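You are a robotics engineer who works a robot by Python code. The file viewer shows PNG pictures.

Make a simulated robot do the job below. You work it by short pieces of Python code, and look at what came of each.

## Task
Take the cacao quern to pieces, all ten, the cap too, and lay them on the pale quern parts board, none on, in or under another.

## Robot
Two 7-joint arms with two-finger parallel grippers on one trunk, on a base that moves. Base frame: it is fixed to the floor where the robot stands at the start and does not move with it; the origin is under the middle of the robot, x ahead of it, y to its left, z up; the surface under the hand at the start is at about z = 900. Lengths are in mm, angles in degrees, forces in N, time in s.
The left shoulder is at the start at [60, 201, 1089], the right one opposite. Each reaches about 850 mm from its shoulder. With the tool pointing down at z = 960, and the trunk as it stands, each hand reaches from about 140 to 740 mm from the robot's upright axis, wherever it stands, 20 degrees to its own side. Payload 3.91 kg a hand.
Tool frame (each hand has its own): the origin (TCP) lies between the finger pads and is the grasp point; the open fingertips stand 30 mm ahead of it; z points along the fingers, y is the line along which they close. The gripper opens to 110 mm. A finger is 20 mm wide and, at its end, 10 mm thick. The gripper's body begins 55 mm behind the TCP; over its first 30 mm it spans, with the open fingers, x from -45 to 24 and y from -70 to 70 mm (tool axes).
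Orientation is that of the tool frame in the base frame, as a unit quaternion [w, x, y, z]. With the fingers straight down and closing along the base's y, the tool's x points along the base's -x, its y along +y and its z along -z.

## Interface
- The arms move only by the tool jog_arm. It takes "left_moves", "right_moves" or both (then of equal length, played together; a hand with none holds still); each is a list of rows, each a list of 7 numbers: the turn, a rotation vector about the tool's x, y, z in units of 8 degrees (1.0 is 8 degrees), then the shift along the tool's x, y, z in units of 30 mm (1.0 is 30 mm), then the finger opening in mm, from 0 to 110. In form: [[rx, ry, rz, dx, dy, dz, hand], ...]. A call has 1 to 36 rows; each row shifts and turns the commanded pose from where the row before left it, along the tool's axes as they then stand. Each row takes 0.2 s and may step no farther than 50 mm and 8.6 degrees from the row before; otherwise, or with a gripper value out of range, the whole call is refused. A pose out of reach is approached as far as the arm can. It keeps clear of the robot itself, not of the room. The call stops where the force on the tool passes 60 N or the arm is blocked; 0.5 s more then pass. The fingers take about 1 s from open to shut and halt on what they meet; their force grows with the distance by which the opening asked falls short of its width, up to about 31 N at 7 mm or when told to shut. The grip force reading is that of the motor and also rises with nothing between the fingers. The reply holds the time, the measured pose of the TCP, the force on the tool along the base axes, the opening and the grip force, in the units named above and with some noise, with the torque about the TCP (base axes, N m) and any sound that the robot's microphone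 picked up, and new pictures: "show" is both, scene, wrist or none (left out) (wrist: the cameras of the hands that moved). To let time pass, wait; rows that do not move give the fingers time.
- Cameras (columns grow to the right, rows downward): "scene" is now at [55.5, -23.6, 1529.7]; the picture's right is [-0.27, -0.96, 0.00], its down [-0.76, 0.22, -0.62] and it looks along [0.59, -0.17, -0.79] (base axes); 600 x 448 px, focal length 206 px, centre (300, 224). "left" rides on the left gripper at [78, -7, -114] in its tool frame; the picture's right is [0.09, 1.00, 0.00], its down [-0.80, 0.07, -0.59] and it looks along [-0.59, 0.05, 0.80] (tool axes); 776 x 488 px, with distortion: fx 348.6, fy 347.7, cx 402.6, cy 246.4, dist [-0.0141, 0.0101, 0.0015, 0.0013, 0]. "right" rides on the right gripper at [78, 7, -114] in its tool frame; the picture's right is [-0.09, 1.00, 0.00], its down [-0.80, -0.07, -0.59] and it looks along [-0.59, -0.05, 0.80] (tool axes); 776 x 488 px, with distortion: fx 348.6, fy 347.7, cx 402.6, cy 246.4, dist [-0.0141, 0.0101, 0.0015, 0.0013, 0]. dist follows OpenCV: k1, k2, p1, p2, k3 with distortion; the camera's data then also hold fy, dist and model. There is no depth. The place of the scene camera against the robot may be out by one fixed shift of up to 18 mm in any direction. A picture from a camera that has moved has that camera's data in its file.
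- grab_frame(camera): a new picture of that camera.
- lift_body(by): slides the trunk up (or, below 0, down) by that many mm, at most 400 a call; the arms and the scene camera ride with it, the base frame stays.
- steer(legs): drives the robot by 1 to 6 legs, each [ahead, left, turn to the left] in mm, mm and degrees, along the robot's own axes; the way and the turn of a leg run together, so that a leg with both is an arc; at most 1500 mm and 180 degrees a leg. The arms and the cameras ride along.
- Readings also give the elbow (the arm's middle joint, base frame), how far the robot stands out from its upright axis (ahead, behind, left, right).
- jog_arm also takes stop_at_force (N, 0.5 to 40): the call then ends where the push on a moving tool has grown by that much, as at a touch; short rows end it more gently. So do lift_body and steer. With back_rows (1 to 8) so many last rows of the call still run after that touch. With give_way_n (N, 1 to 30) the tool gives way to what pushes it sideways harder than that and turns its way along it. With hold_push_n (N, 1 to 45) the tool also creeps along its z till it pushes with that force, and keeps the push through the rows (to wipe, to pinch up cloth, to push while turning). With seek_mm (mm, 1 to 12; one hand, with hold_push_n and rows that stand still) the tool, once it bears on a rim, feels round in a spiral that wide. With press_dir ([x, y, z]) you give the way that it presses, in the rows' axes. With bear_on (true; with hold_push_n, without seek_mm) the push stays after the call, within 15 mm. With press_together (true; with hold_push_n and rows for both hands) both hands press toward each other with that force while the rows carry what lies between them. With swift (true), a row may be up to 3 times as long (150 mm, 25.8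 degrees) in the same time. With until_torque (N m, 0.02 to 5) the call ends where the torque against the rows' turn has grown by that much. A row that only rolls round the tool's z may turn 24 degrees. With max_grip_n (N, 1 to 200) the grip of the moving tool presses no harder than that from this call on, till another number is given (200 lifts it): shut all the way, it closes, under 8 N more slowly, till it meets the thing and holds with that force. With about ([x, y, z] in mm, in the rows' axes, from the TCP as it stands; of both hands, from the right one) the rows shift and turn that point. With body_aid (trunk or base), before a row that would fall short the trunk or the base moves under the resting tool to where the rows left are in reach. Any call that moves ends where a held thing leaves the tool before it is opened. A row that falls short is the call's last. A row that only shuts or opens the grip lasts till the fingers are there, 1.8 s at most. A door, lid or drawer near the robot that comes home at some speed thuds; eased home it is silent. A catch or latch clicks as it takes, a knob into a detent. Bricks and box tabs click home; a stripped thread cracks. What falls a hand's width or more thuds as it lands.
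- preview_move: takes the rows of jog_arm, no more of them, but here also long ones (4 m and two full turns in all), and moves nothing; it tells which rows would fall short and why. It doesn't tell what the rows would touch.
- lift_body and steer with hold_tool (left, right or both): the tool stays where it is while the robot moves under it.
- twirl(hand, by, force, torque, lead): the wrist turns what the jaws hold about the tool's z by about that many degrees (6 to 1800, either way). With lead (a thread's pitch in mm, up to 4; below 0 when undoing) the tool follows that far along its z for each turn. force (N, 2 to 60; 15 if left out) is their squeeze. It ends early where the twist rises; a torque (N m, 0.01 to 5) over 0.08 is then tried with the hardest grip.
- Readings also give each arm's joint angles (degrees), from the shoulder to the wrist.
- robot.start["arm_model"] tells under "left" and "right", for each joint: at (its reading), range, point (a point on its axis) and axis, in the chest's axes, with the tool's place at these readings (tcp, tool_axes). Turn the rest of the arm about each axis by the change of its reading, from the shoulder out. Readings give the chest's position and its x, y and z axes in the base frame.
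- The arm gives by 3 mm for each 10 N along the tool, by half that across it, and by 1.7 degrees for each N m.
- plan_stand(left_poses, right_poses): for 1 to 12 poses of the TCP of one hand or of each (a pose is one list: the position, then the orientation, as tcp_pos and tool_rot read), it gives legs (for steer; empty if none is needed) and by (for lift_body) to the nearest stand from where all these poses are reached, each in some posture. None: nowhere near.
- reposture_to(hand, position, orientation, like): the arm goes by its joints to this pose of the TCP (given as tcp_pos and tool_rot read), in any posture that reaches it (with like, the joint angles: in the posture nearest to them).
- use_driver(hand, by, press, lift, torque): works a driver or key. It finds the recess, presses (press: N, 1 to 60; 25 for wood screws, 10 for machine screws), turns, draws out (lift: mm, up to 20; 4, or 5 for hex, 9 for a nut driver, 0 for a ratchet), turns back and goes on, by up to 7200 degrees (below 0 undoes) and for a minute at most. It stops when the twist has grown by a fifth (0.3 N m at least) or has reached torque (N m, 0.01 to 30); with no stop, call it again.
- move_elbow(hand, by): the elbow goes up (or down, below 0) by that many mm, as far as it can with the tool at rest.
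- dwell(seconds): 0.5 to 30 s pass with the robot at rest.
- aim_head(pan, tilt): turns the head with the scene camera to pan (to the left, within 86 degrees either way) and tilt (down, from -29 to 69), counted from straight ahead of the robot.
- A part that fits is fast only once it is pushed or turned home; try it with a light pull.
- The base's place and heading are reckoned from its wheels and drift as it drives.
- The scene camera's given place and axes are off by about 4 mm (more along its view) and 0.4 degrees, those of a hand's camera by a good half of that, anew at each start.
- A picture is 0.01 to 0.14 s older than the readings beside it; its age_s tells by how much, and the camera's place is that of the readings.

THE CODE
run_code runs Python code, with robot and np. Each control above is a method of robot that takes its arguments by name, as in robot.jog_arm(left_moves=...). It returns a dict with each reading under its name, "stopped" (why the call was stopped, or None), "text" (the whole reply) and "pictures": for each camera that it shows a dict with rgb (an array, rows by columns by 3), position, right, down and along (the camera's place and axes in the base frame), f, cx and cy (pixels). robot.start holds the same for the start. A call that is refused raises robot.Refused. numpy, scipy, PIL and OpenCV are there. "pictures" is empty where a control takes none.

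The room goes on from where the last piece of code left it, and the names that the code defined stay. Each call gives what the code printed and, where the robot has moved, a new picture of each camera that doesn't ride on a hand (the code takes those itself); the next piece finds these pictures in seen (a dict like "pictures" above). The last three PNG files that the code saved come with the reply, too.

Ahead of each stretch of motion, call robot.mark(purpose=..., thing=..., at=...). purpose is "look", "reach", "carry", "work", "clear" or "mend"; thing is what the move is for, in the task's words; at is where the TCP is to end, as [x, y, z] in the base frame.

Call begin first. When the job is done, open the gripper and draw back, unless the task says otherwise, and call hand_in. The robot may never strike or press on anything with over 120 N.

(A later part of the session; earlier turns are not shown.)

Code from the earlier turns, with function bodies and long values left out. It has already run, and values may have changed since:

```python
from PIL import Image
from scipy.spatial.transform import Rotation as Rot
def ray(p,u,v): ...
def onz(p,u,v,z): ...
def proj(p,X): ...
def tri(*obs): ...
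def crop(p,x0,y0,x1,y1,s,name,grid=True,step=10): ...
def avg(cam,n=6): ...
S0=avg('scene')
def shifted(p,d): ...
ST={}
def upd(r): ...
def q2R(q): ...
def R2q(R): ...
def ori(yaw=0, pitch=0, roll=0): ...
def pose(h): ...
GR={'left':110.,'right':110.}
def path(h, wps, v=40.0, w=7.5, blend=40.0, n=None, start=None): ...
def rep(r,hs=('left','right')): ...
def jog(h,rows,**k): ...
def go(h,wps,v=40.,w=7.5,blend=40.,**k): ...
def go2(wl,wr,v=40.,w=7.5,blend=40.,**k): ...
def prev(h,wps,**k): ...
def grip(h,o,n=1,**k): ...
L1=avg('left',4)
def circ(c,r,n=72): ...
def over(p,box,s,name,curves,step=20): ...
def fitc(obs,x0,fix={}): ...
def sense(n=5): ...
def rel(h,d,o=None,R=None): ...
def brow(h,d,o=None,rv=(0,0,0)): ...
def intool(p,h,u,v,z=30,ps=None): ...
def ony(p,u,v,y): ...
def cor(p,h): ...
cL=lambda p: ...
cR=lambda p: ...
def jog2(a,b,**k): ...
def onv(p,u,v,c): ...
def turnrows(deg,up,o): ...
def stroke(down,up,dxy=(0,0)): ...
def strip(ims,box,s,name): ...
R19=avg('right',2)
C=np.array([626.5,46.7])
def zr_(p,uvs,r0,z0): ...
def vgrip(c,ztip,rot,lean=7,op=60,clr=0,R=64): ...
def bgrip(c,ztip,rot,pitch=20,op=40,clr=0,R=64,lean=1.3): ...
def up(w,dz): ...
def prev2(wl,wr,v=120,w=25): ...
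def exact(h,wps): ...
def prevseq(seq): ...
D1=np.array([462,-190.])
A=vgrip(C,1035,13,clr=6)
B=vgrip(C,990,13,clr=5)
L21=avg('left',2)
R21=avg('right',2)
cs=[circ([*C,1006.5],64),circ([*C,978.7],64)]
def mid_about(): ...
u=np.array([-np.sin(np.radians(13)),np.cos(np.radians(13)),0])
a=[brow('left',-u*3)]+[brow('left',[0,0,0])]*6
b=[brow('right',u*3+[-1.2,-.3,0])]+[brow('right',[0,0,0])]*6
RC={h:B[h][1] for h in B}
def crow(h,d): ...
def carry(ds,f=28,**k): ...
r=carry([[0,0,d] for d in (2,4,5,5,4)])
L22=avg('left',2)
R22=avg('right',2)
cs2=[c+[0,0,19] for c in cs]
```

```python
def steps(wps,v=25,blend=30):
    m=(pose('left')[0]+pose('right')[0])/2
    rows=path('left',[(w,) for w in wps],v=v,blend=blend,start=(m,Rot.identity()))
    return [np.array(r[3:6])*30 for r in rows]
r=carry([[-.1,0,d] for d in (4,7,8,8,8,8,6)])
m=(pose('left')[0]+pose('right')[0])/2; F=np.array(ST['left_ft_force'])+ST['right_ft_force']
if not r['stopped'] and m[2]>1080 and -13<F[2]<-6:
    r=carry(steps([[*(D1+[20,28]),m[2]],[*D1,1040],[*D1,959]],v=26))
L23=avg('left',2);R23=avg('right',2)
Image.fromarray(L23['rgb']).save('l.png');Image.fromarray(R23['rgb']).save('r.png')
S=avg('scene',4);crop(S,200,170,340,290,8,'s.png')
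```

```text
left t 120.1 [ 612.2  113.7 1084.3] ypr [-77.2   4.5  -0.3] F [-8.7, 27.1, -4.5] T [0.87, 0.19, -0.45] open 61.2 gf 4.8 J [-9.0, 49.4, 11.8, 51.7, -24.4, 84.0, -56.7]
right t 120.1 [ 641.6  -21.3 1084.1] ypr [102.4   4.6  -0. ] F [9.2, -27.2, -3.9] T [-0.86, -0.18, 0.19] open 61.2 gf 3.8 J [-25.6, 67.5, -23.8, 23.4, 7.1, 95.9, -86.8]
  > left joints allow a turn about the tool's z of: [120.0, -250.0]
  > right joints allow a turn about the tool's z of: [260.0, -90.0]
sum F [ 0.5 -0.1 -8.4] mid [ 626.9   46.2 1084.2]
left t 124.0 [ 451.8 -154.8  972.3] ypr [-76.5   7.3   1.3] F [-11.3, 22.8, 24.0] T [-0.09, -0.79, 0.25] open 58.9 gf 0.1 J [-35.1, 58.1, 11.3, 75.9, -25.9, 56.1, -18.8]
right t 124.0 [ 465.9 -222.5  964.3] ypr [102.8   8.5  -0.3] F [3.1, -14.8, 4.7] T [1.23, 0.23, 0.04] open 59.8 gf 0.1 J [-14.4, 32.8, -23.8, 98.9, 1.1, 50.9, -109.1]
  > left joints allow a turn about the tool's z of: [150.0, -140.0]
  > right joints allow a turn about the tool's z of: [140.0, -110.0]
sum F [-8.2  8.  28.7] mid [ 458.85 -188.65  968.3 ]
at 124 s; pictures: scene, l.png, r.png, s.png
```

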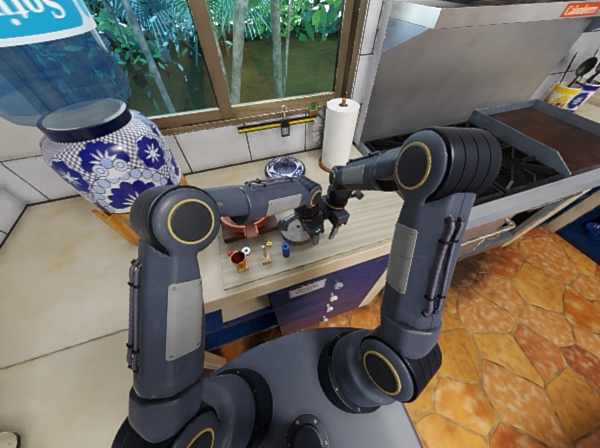

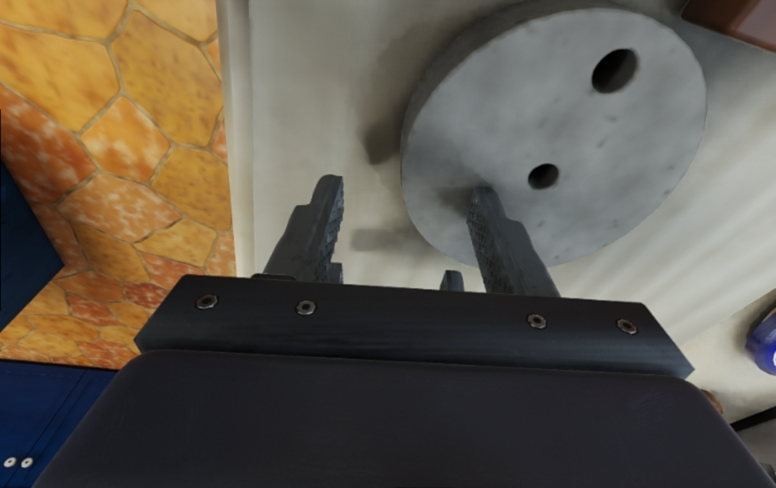

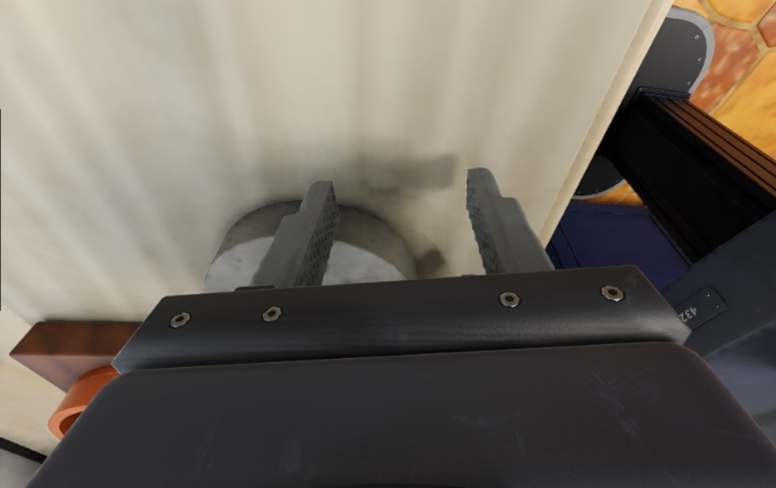

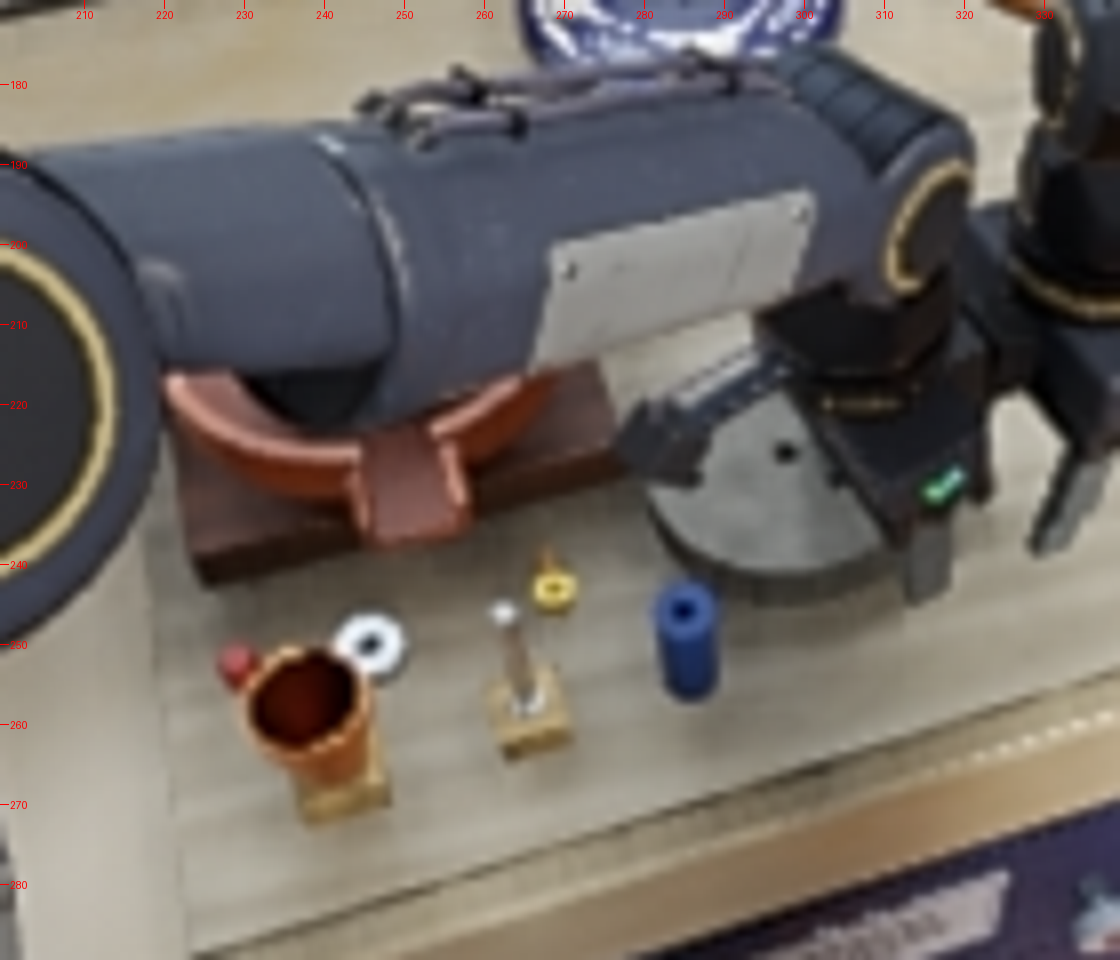

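```python
print(r['text'])
print(fitc([(cL(L23),[(402,165),(430,95),(500,35),(600,7),(680,40),(707,105),(665,200),(560,262),(425,238)])],[505,-128,940,64],{2:940}))
robot.mark(purpose='mend',thing='runner stone',at=[445,-120,1030])
ws=[.2,.4,.4]
r=jog2([crow('left',(u*32+[0,0,62])*w) for w in ws],[crow('right',(-u*32+[0,0,62])*w) for w in ws])
L24=avg('left',2);R24=avg('right',2)
Image.fromarray(L24['rgb']).save('l.png');Image.fromarray(R24['rgb']).save('r.png')
```

```text
t: 124.0
left_tcp_pos: [451.8, -154.8, 972.3]
left_tool_rot: [0.057, 0.617, 0.784, -0.031]
left_ft_force: [-11.3, 22.8, 24.0]
left_torque: [-0.09, -0.79, 0.25]
left_opening: 58.9
left_finger_force: 0.1
left_joint angles: [-35.1, 58.1, 11.3, 75.9, -25.9, 56.1, -18.8]
left_elbow: [294.8, 107.3, 1313.9]
right_tcp_pos: [465.9, -222.5, 964.3]
right_tool_rot: [-0.048, 0.779, -0.622, -0.056]
right_ft_force: [3.1, -14.8, 4.7]
right_torque: [1.23, 0.23, 0.04]
right_opening: 59.8
right_finger_force: 0.1
right_joint angles: [-14.4, 32.8, -23.8, 98.9, 1.1, 50.9, -109.1]
right_elbow: [236.5, -253.3, 1373.0]
left joints allow a turn about the tool's z of: [150.0, -140.0]
right joints allow a turn about the tool's z of: [140.0, -110.0]
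trunk travel left (down, up): [-534.0, 56.0]
robot x, y, heading: [-0.3, -2.2, -0.2]
stands out: [529.0, 287.0, 298.0, 343.0]
chest position: [-0.1, 1.1, 1090.4]
chest axes: [[1.0, 0.0002, 0.0003], [-0.0002, 1.0, -0.0003], [-0.0003, 0.0003, 1.0]]
head pan, tilt: [-15.9, 51.9]
(array([ 507.96, -128.5 ,  940.  ,   63.5 ]), np.float64(0.92))
left t 125.7 [ 445.7 -129.4 1026.6] ypr [-76.8   7.    0. ] F [-0.6, -0.5, 0.9] T [-0.03, -0.02, 0.0] open 60.0 gf 0.0 J [-33.7, 50.6, 13.2, 77.6, -23.7, 62.7, -21.5]
right t 125.7 [ 474.5 -249.  1024. ] ypr [102.9   7.   -0.1] F [0.7, 1.3, -1.0] T [0.0, 0.0, -0.01] open 59.8 gf 0.1 J [-16.1, 27.1, -25.2, 93.6, -2.6, 61.4, -108.1]
  > left joints allow a turn about the tool's z of: [170.0, -240.0]
  > right joints allow a turn about the tool's z of: [300.0, -70.0]
at 126 s; pictures: scene, l.png, r.png
```

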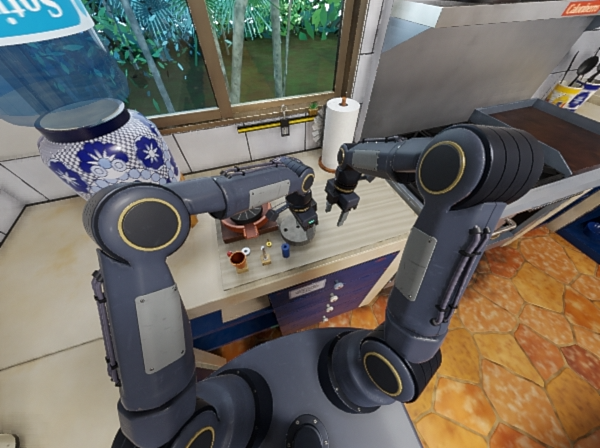

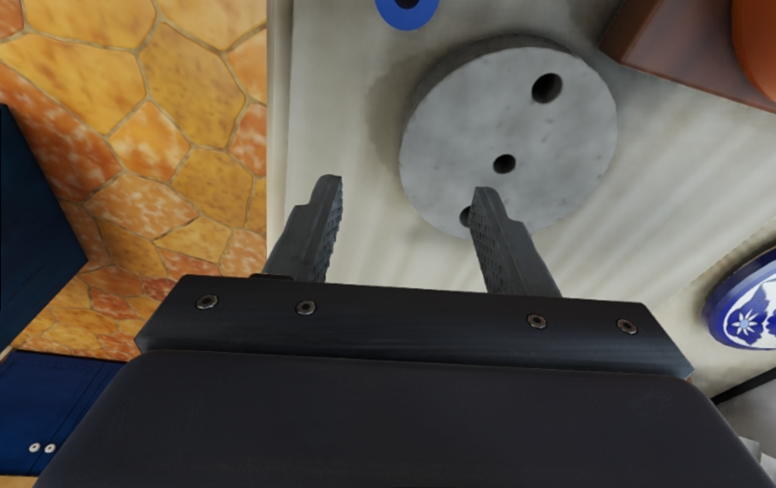

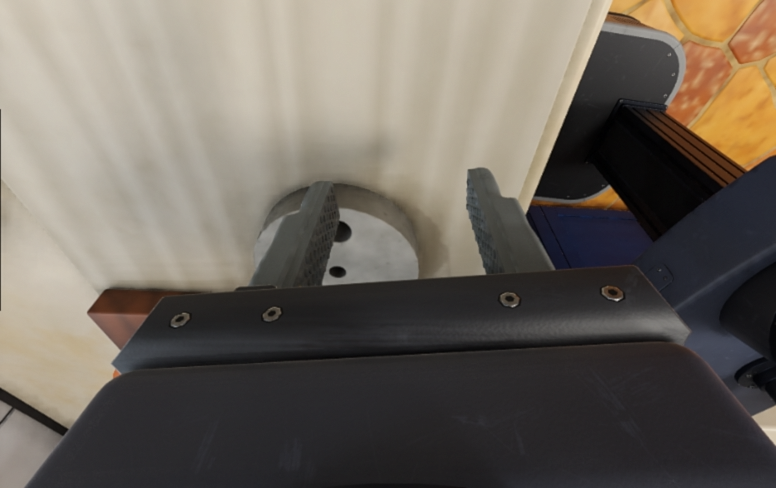

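```python
a=cL(L24)
RUN=fitc([(a,[(399.5,165),(420,105),(470,60),(535,46),(590,65),(618,120),(590,190),(440,232)])],[505,-128,940,64],{2:940});print(RUN)
print('base corner now',onz(a,620,62,944),onz(a,600,46,912),'before',onz(cL(L1),215,14.5,944),onz(cR(R19),471.5,137,944))
print('base edge',onz(a,770,106,944))
S=avg('scene',6)
im=np.concatenate([S0['rgb'][175:280,205:325],S['rgb'][175:280,205:325]],1);Image.fromarray(im).resize((1440,630),Image.BICUBIC).save('s.png')
crop(L24,360,0,776,260,3,'l.png',step=20)
def rgrip(c,ztip,rot,pitch=15,op=18,R=90):
    out={}
    for h,sg in(('left',1),('right',-1)):
        uu=sg*np.array([-np.sin(np.radians(rot)),np.cos(np.radians(rot)),0]); Rh=ori(rot,pitch)
        out[h]=(np.r_[c,ztip]+uu*R-Rh.apply([0,0,30]),Rh,op)
    return out
def fk(h,rows):
    p,R=pose(h);o=[]
    for r_ in rows:
        p=p+R.apply(np.array(r_[3:6])*30);R=R*Rot.from_rotvec(np.radians(np.array(r_[:3])*8));o.append((p,R))
    return o
g=np.array(np.meshgrid(np.linspace(-45,30,6),np.linspace(-78,78,11),np.linspace(-140,-55,6))).reshape(3,-1).T
BODY=np.r_[g,np.array(np.meshgrid([60,85,108],[-28,0,28],[-150,-102])).reshape(3,-1).T]
from scipy.spatial.distance import cdist
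def gaps(a,b): return np.array([cdist(pl+Rl.apply(BODY),pr+Rr_.apply(BODY)).min() for (pl,Rl),(pr,Rr_) in zip(fk('left',a),fk('right',b))]).round()
A=rgrip(C,1030,3);B=rgrip(C,988,3)
wl=[([465,-20,1080],ori(-66,7),50),([560,137,1075],ori(-15,12),25),A['left'],B['left']]
wr=[([560,-170,1060],ori(25,13),30),A['right'],B['right']]
n=max(len(path('left',wl,36)),len(path('right',wr,36)));ra=path('left',wl,36,n=n);rb=path('right',wr,36,n=n)
print(n,gaps(ra,rb),robot.preview_move(left_moves=ra,right_moves=rb)['text'])
print([p.round() for p,_ in fk('left',ra)])
```

```text
(array([ 508.79, -127.88,  940.  ,   64.08]), np.float64(1.53))
base corner now [532.6  -58.35 944.  ] [536.02 -57.86 912.  ] before [534.66 -54.56 944.  ] [533.05 -59.57 944.  ]
base edge [621.62 -51.35 944.  ]
18 [ 51.  59.  69.  77.  82.  85.  86.  88.  90.  92.  96. 100.  95.  72.  43.  26.  24.  24.] every row is in reach
[array([ 448., -116., 1033.]), array([ 452.,  -93., 1044.]), array([ 457.,  -66., 1058.]), array([ 462.,  -41., 1069.]), array([ 469.,  -19., 1076.]), array([ 480.,    4., 1079.]), array([ 492.,   25., 1079.]), array([ 504.,   44., 1078.]), array([ 515.,   63., 1077.]), array([ 527.,   83., 1077.]), array([ 539.,  102., 1076.]), array([ 552.,  120., 1075.]), array([ 567.,  132., 1072.]), array([ 583.,  136., 1068.]), array([ 603.,  136., 1059.]), array([ 613.,  136., 1045.]), array([ 614.,  136., 1028.]), array([ 614.,  136., 1017.])]
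at 126 s; pictures: scene, s.png, l.png
```

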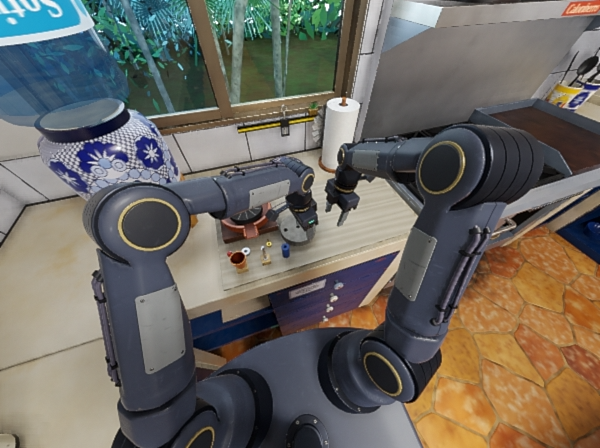

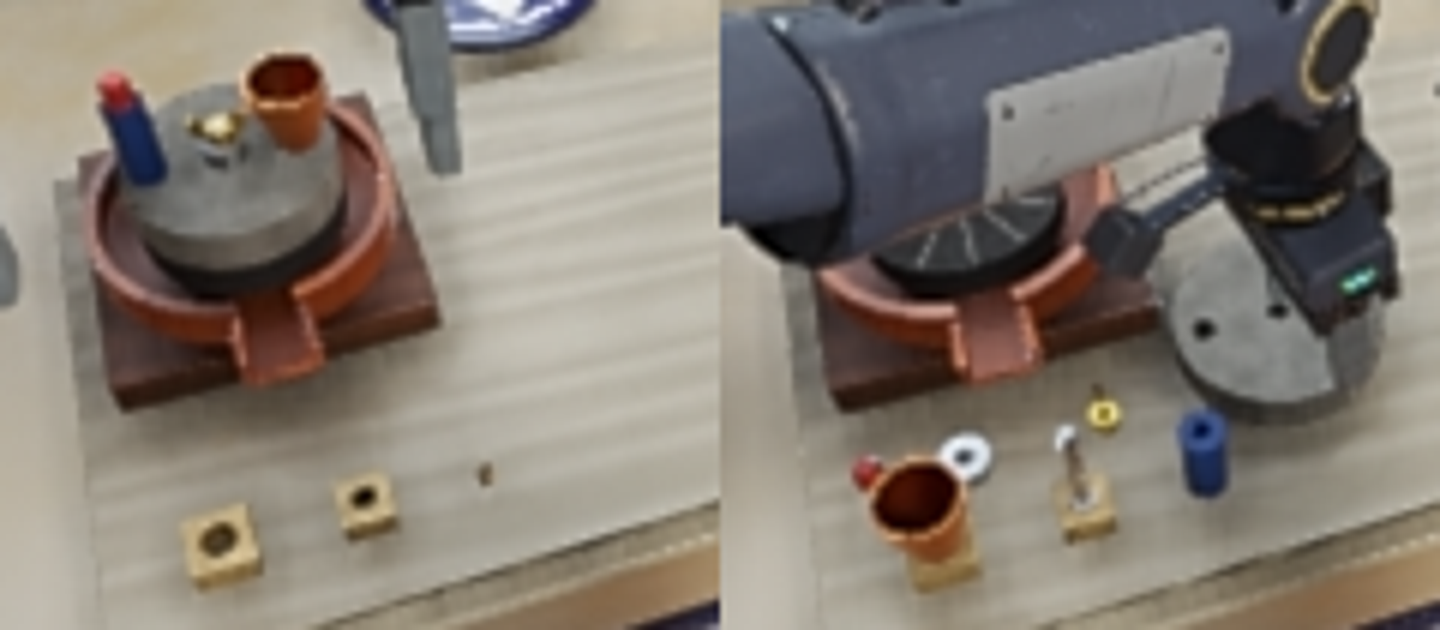

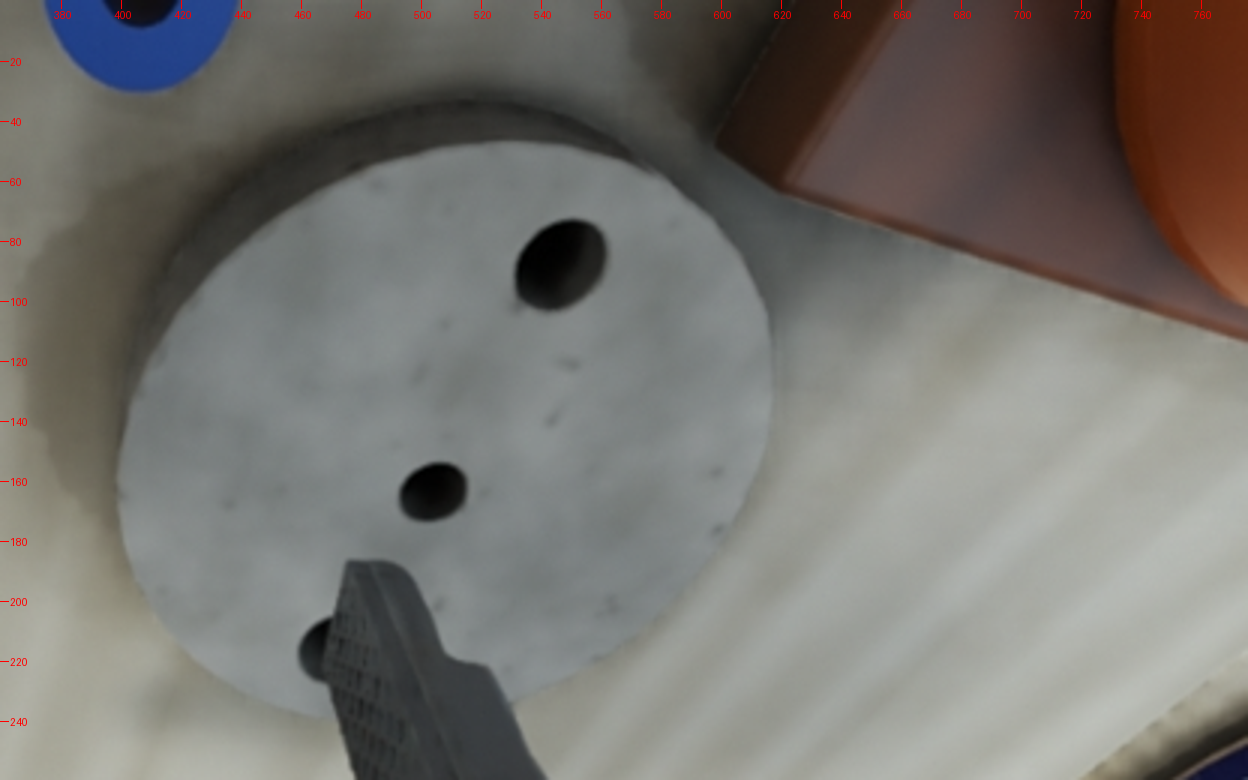

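```python
robot.mark(purpose='reach',thing='tray',at=rgrip(C,960,3)['right'][0].tolist())
r=jog2(ra,rb)
L25=avg('left',2);R25=avg('right',2)
cs=[circ([*C,978.7],64),circ([*C,973],86),circ([*C,973],94)]
def foot(h,z):
    p,R=pose(h);o=ST[h+'_opening']/2;out=[]
    for s in(-1,1):
        q=p+R.apply([[-10,s*o,30],[10,s*o,30],[10,s*(o+10),30],[-10,s*(o+10),30],[-10,s*o,30]]);q[:,2]=z;out.append(q)
    return out
over(cL(L25),(130,60,530,300),3.3,'l.png',cs+foot('left',973));over(cR(R25),(290,60,690,300),3.3,'r.png',cs+foot('right',973))
print(B['left'][0],B['right'][0])
```

```text
left t 130.6 [ 615.7  136.1 1016.4] ypr [ 2.5 15.2  0.1] F [-0.4, -0.2, 0.0] T [-0.01, -0.02, 0.01] open 17.8 gf 0.0 J [-18.5, 44.7, -10.6, 74.1, -19.9, 52.0, 22.5]
right t 130.6 [ 621.5  -43.6 1018.7] ypr [ 3.  14.8 -0.3] F [0.0, 0.2, 0.2] T [-0.03, 0.01, 0.0] open 17.2 gf 0.1 J [-42.4, 58.9, -44.8, 66.0, 17.3, 55.8, 4.0]
  > left joints allow a turn about the tool's z of: [210.0, -180.0]
  > right joints allow a turn about the tool's z of: [190.0, -200.0]
[ 614.04  136.17 1016.98] [ 623.46  -43.58 1016.98]
at 131 s; pictures: scene, l.png, r.png
```

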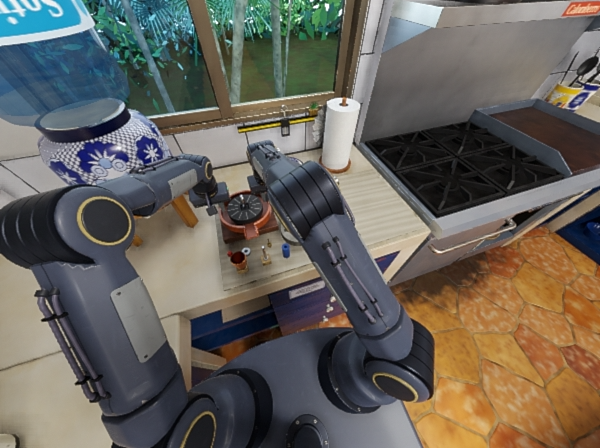

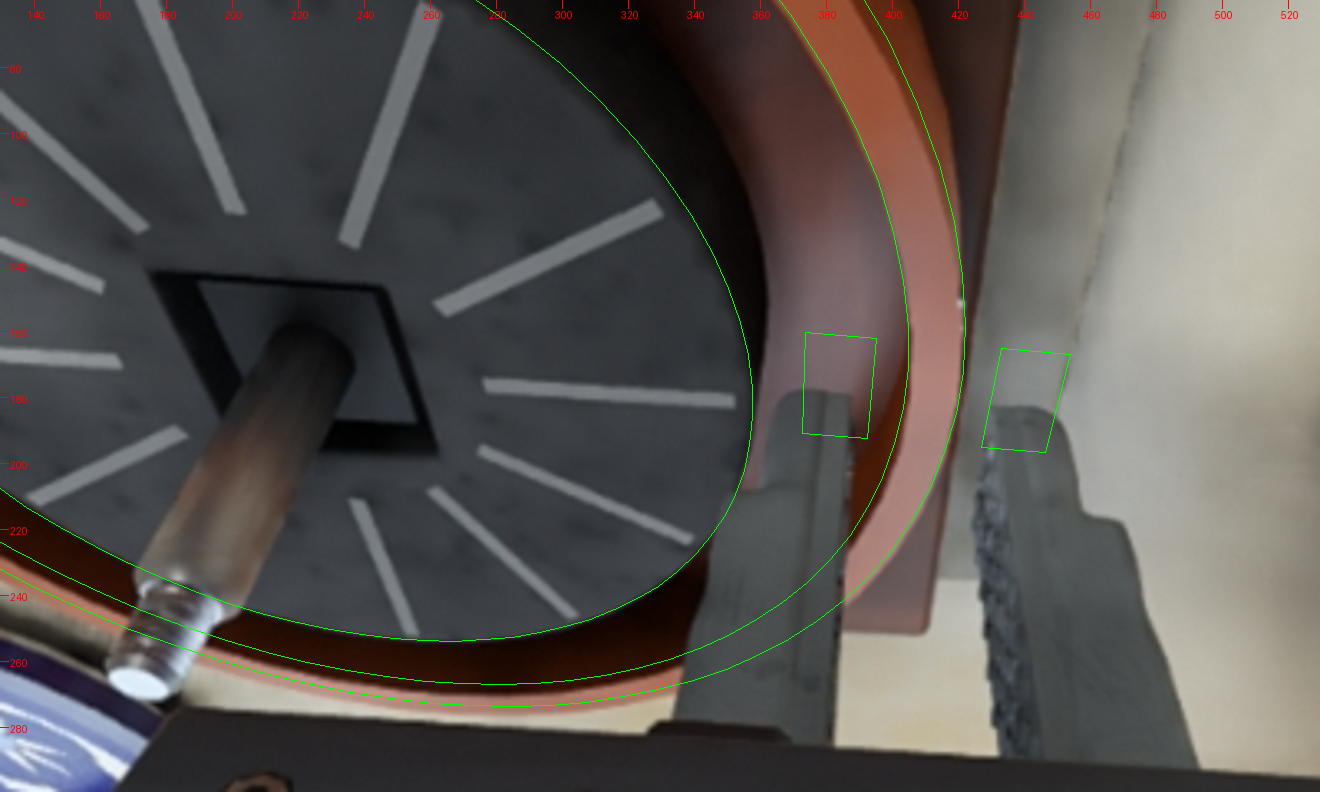

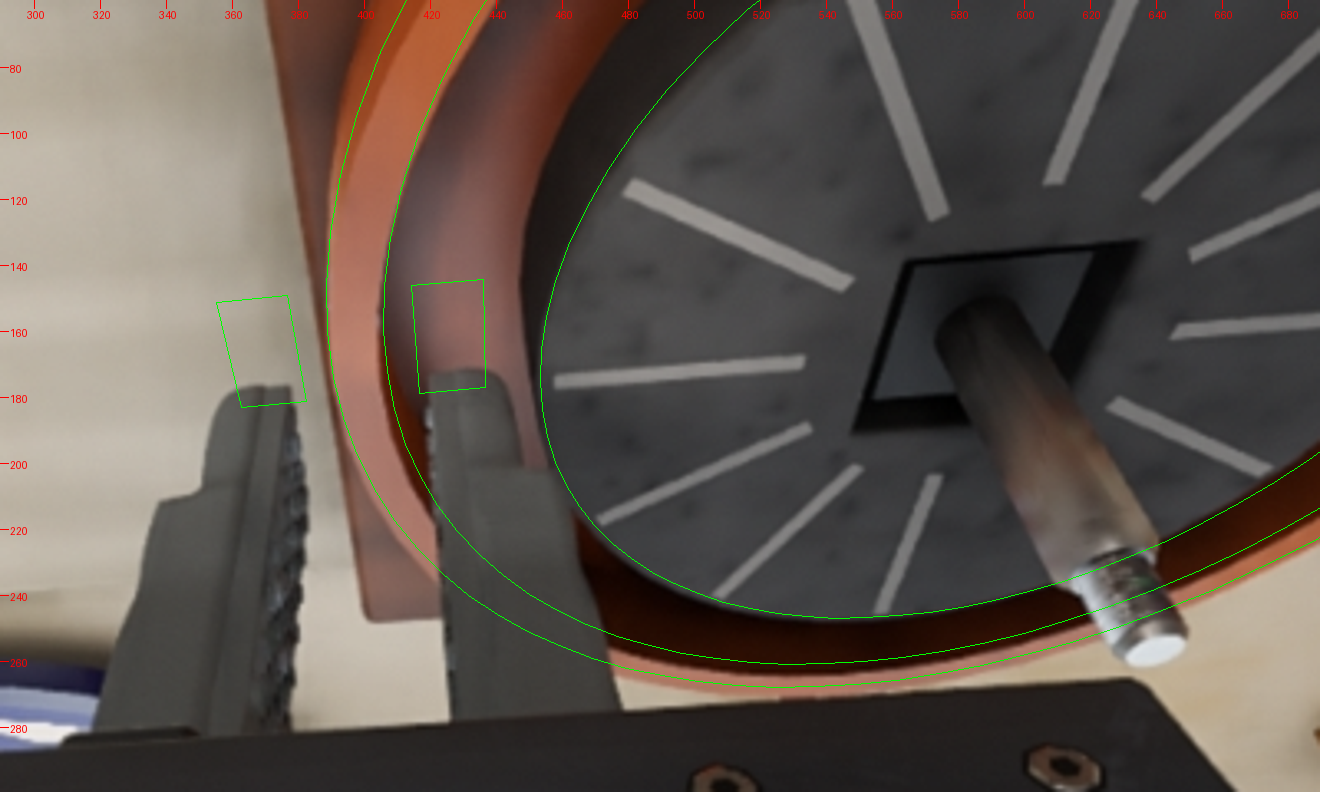

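```python
RC={h:B[h][1] for h in B}
D3=np.array([556,-318.])
prevseq([rgrip(C,960,3),rgrip(C,1065,3),rgrip(C+[-20,-150],1065,3),rgrip(D3,1000,3),rgrip(D3,925,3)])
a=[crow('left',[-1,0,-4])]+[crow('left',[0,0,-4.75])]*5
b=[crow('right',[1.5,-.3,-4.7])]+[crow('right',[0,0,-4.9])]*5
r=jog2(a,b,stop_at_force=5)
if not r['stopped']:
    r=jog2([[0,0,0,0,0,0,0]],[[0,0,0,0,0,0,0]])
L26=avg('left',2);R26=avg('right',2)
over(cL(L26),(130,60,530,300),3,'l.png',cs);over(cR(R26),(290,60,690,300),3,'r.png',cs)
```

```text
every row is in reach
left t 132.2 [613.7 137.5 986.8] ypr [ 2.6 15.2  0.2] F [-0.1, -0.9, 0.2] T [0.0, -0.05, 0.0] open 17.8 gf 0.1 J [-17.6, 46.7, -11.0, 76.0, -20.2, 47.9, 23.1]
right t 132.2 [624.5 -44.  987.3] ypr [ 3.  14.8 -0.5] F [0.0, -0.7, 0.5] T [0.0, 0.03, 0.02] open 17.2 gf 0.1 J [-41.0, 61.0, -43.6, 67.3, 17.9, 52.2, 3.6]
  > left joints allow a turn about the tool's z of: [220.0, -180.0]
  > right joints allow a turn about the tool's z of: [190.0, -210.0]
left t 133.0 [613.6 137.9 987.2] ypr [ 2.8 14.9  0.1] F [-0.2, 1.7, 0.2] T [-0.01, 0.0, 0.22] open 5.3 gf 31.4 J [-17.6, 46.7, -11.1, 75.9, -20.1, 48.0, 23.3]
right t 133.0 [623.6 -45.  989.8] ypr [ 3.1 15.1  0.1] F [0.2, -1.3, 0.8] T [-0.02, -0.01, 0.1] open 5.4 gf 31.7 J [-40.8, 60.7, -43.3, 67.6, 18.1, 51.8, 3.2]
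  > left joints allow a turn about the tool's z of: [220.0, -180.0]
  > right joints allow a turn about the tool's z of: [190.0, -210.0]
at 133 s; pictures: scene, l.png, r.png
```

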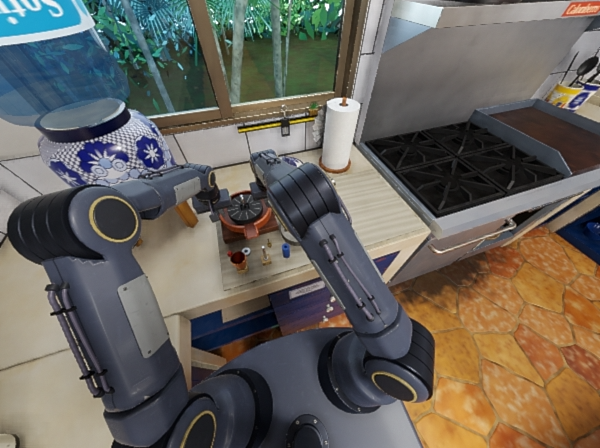

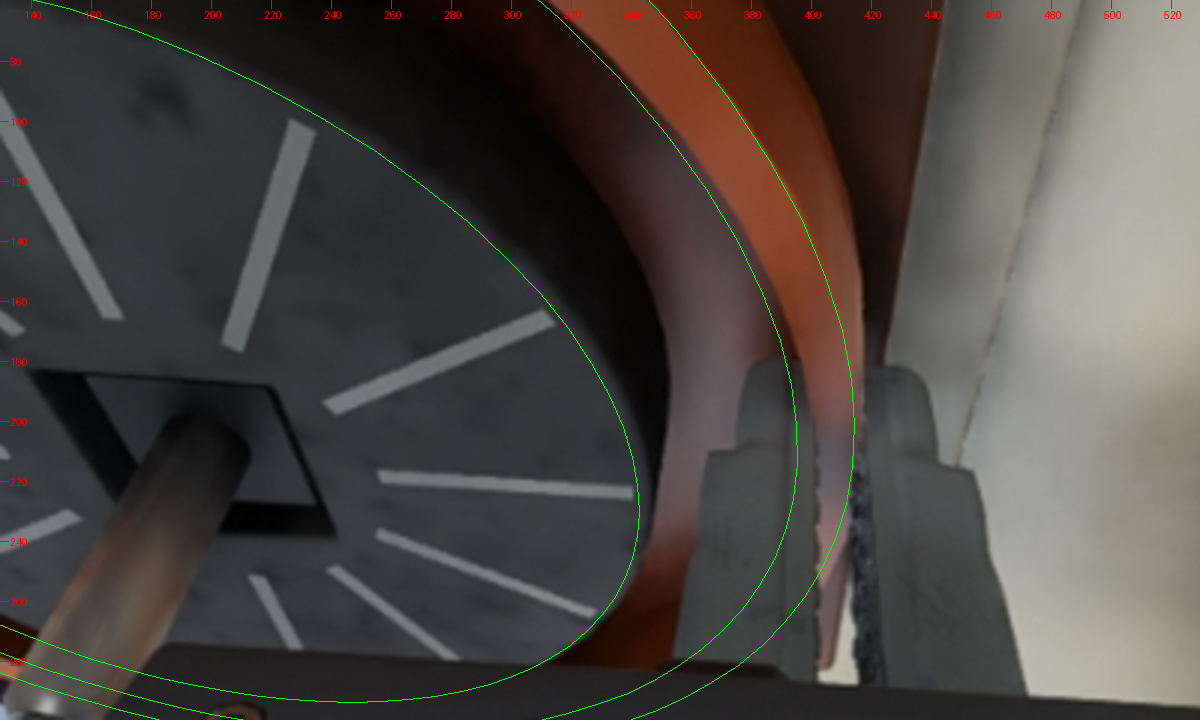

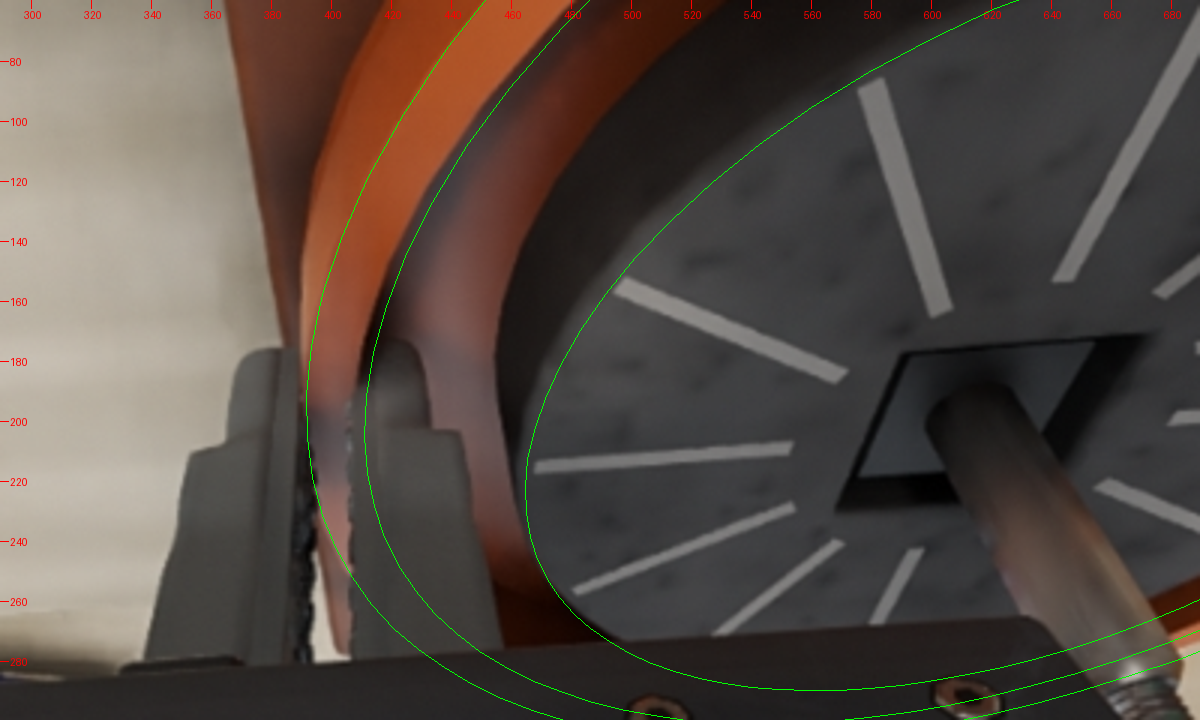

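```python
def carry2(ds,**k):
    r=jog2([crow('left',d) for d in ds],[crow('right',d) for d in ds],**k)
    print('sum F',np.array(ST['left_ft_force'])+ST['right_ft_force'],'mid',(pose('left')[0]+pose('right')[0])/2); return r
robot.mark(purpose='carry',thing='tray with bed stone',at=rgrip(D3,927,3)['right'][0].tolist())
r=carry2([[0,0,d] for d in (2,4,5,5,5,5,5,4)],stop_at_force=18)
L27=avg('left',2);R27=avg('right',2)
crop(L27,0,0,560,320,2.4,'l.png',step=20);crop(R27,240,0,776,320,2.4,'r.png',step=20)
S=avg('scene',4);crop(S,190,160,320,280,8,'s.png')
```

```text
left t 135.1 [ 614.7  136.1 1021.7] ypr [ 2.8 14.8  0.3] F [0.7, 2.8, -8.1] T [0.06, 0.03, 0.1] open 5.3 gf 31.5 J [-18.8, 44.1, -10.7, 73.7, -19.8, 53.2, 22.6]
right t 135.1 [ 625.5  -46.1 1021.3] ypr [ 3.  14.7  0.2] F [-0.6, -2.0, -5.6] T [0.06, 0.05, 0.02] open 5.4 gf 30.8 J [-42.4, 58.7, -45.6, 65.7, 18.4, 56.5, 3.1]
  > left joints allow a turn about the tool's z of: [210.0, -180.0]
  > right joints allow a turn about the tool's z of: [190.0, -200.0]
sum F [  0.1   0.8 -13.7] mid [ 620.1   45.  1021.5]
at 135 s; pictures: scene, l.png, r.png, s.png
```

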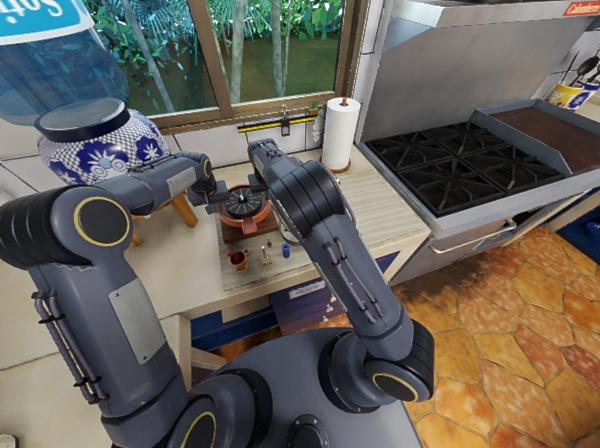

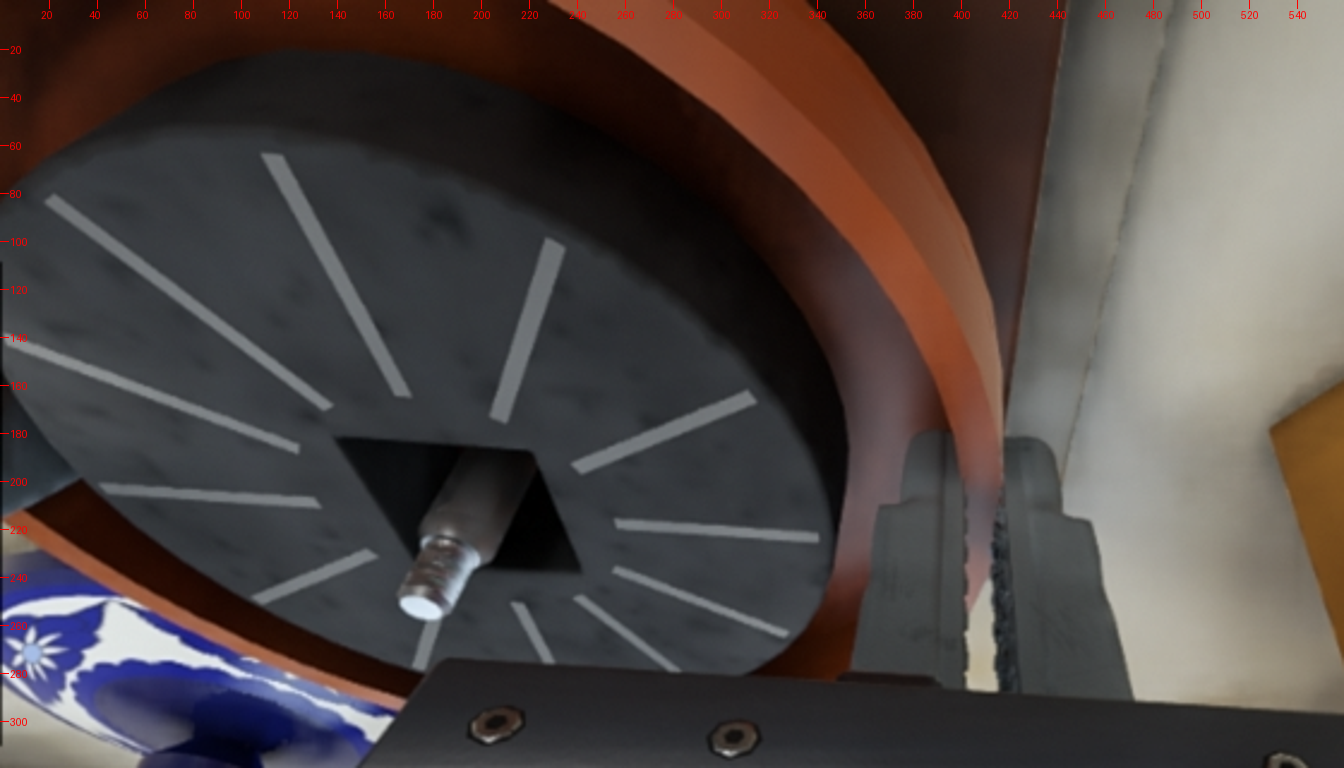

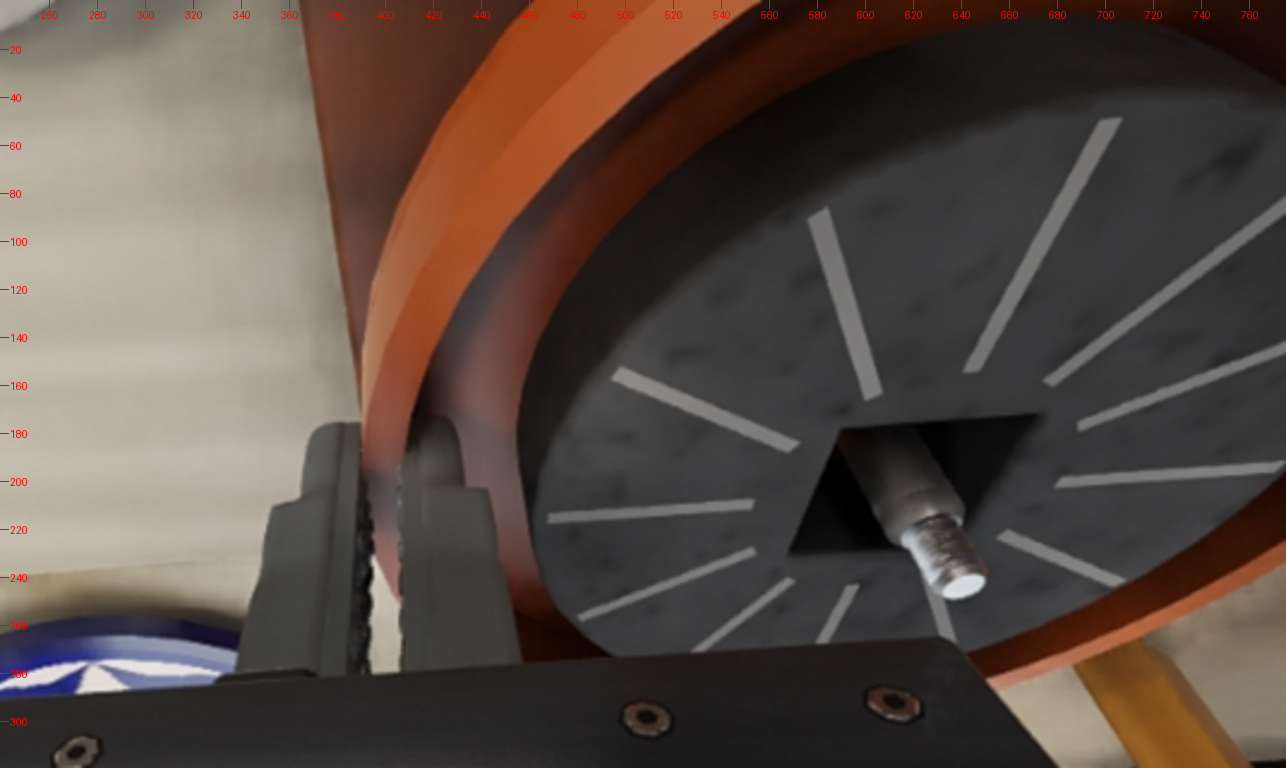

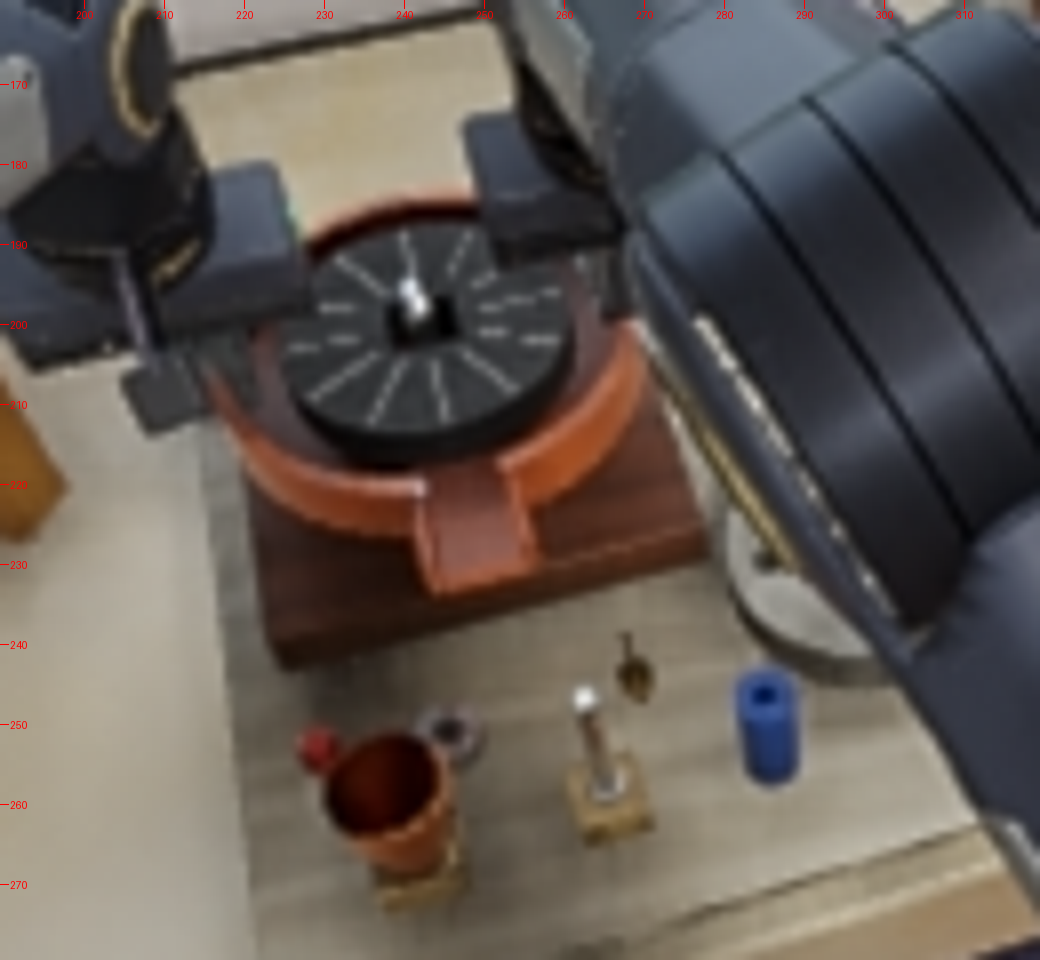

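```python
off=np.array([-7.75,-.4])
m=(pose('left')[0]+pose('right')[0])/2
ds=steps([[m[0]-1,m[1],1098],[*(np.array([598,-95])+off),1092],[*(np.array([580,-190])+off),1055]],v=13,blend=10)
print(len(ds),robot.preview_move(left_moves=[crow('left',d) for d in ds],right_moves=[crow('right',d) for d in ds])['text'])
r=carry2(ds)
L28=avg('left',2);R28=avg('right',2)
Image.fromarray(L28['rgb']).save('l.png');Image.fromarray(R28['rgb']).save('r.png')
S=avg('scene',4);crop(S,190,150,380,290,6,'s.png')
```

```text
27 every row is in reach
left t 140.9 [ 566.9 -101.5 1056.1] ypr [ 3.1 14.7  0.5] F [3.1, 3.1, -8.8] T [0.15, 0.13, 0.23] open 5.3 gf 31.0 J [-41.7, 57.5, -9.4, 57.7, -19.5, 66.7, 45.0]
right t 140.9 [ 576.4 -282.1 1055.7] ypr [ 3.1 15.   0.4] F [-2.0, -3.0, -5.4] T [0.08, -0.03, 0.14] open 5.4 gf 30.8 J [-27.8, 37.6, -49.2, 80.7, 15.3, 53.6, -22.9]
  > left joints allow a turn about the tool's z of: [230.0, -150.0]
  > right joints allow a turn about the tool's z of: [220.0, -170.0]
sum F [  1.1   0.1 -14.2] mid [ 571.65 -191.8  1055.9 ]
at 141 s; pictures: scene, l.png, r.png, s.png
```

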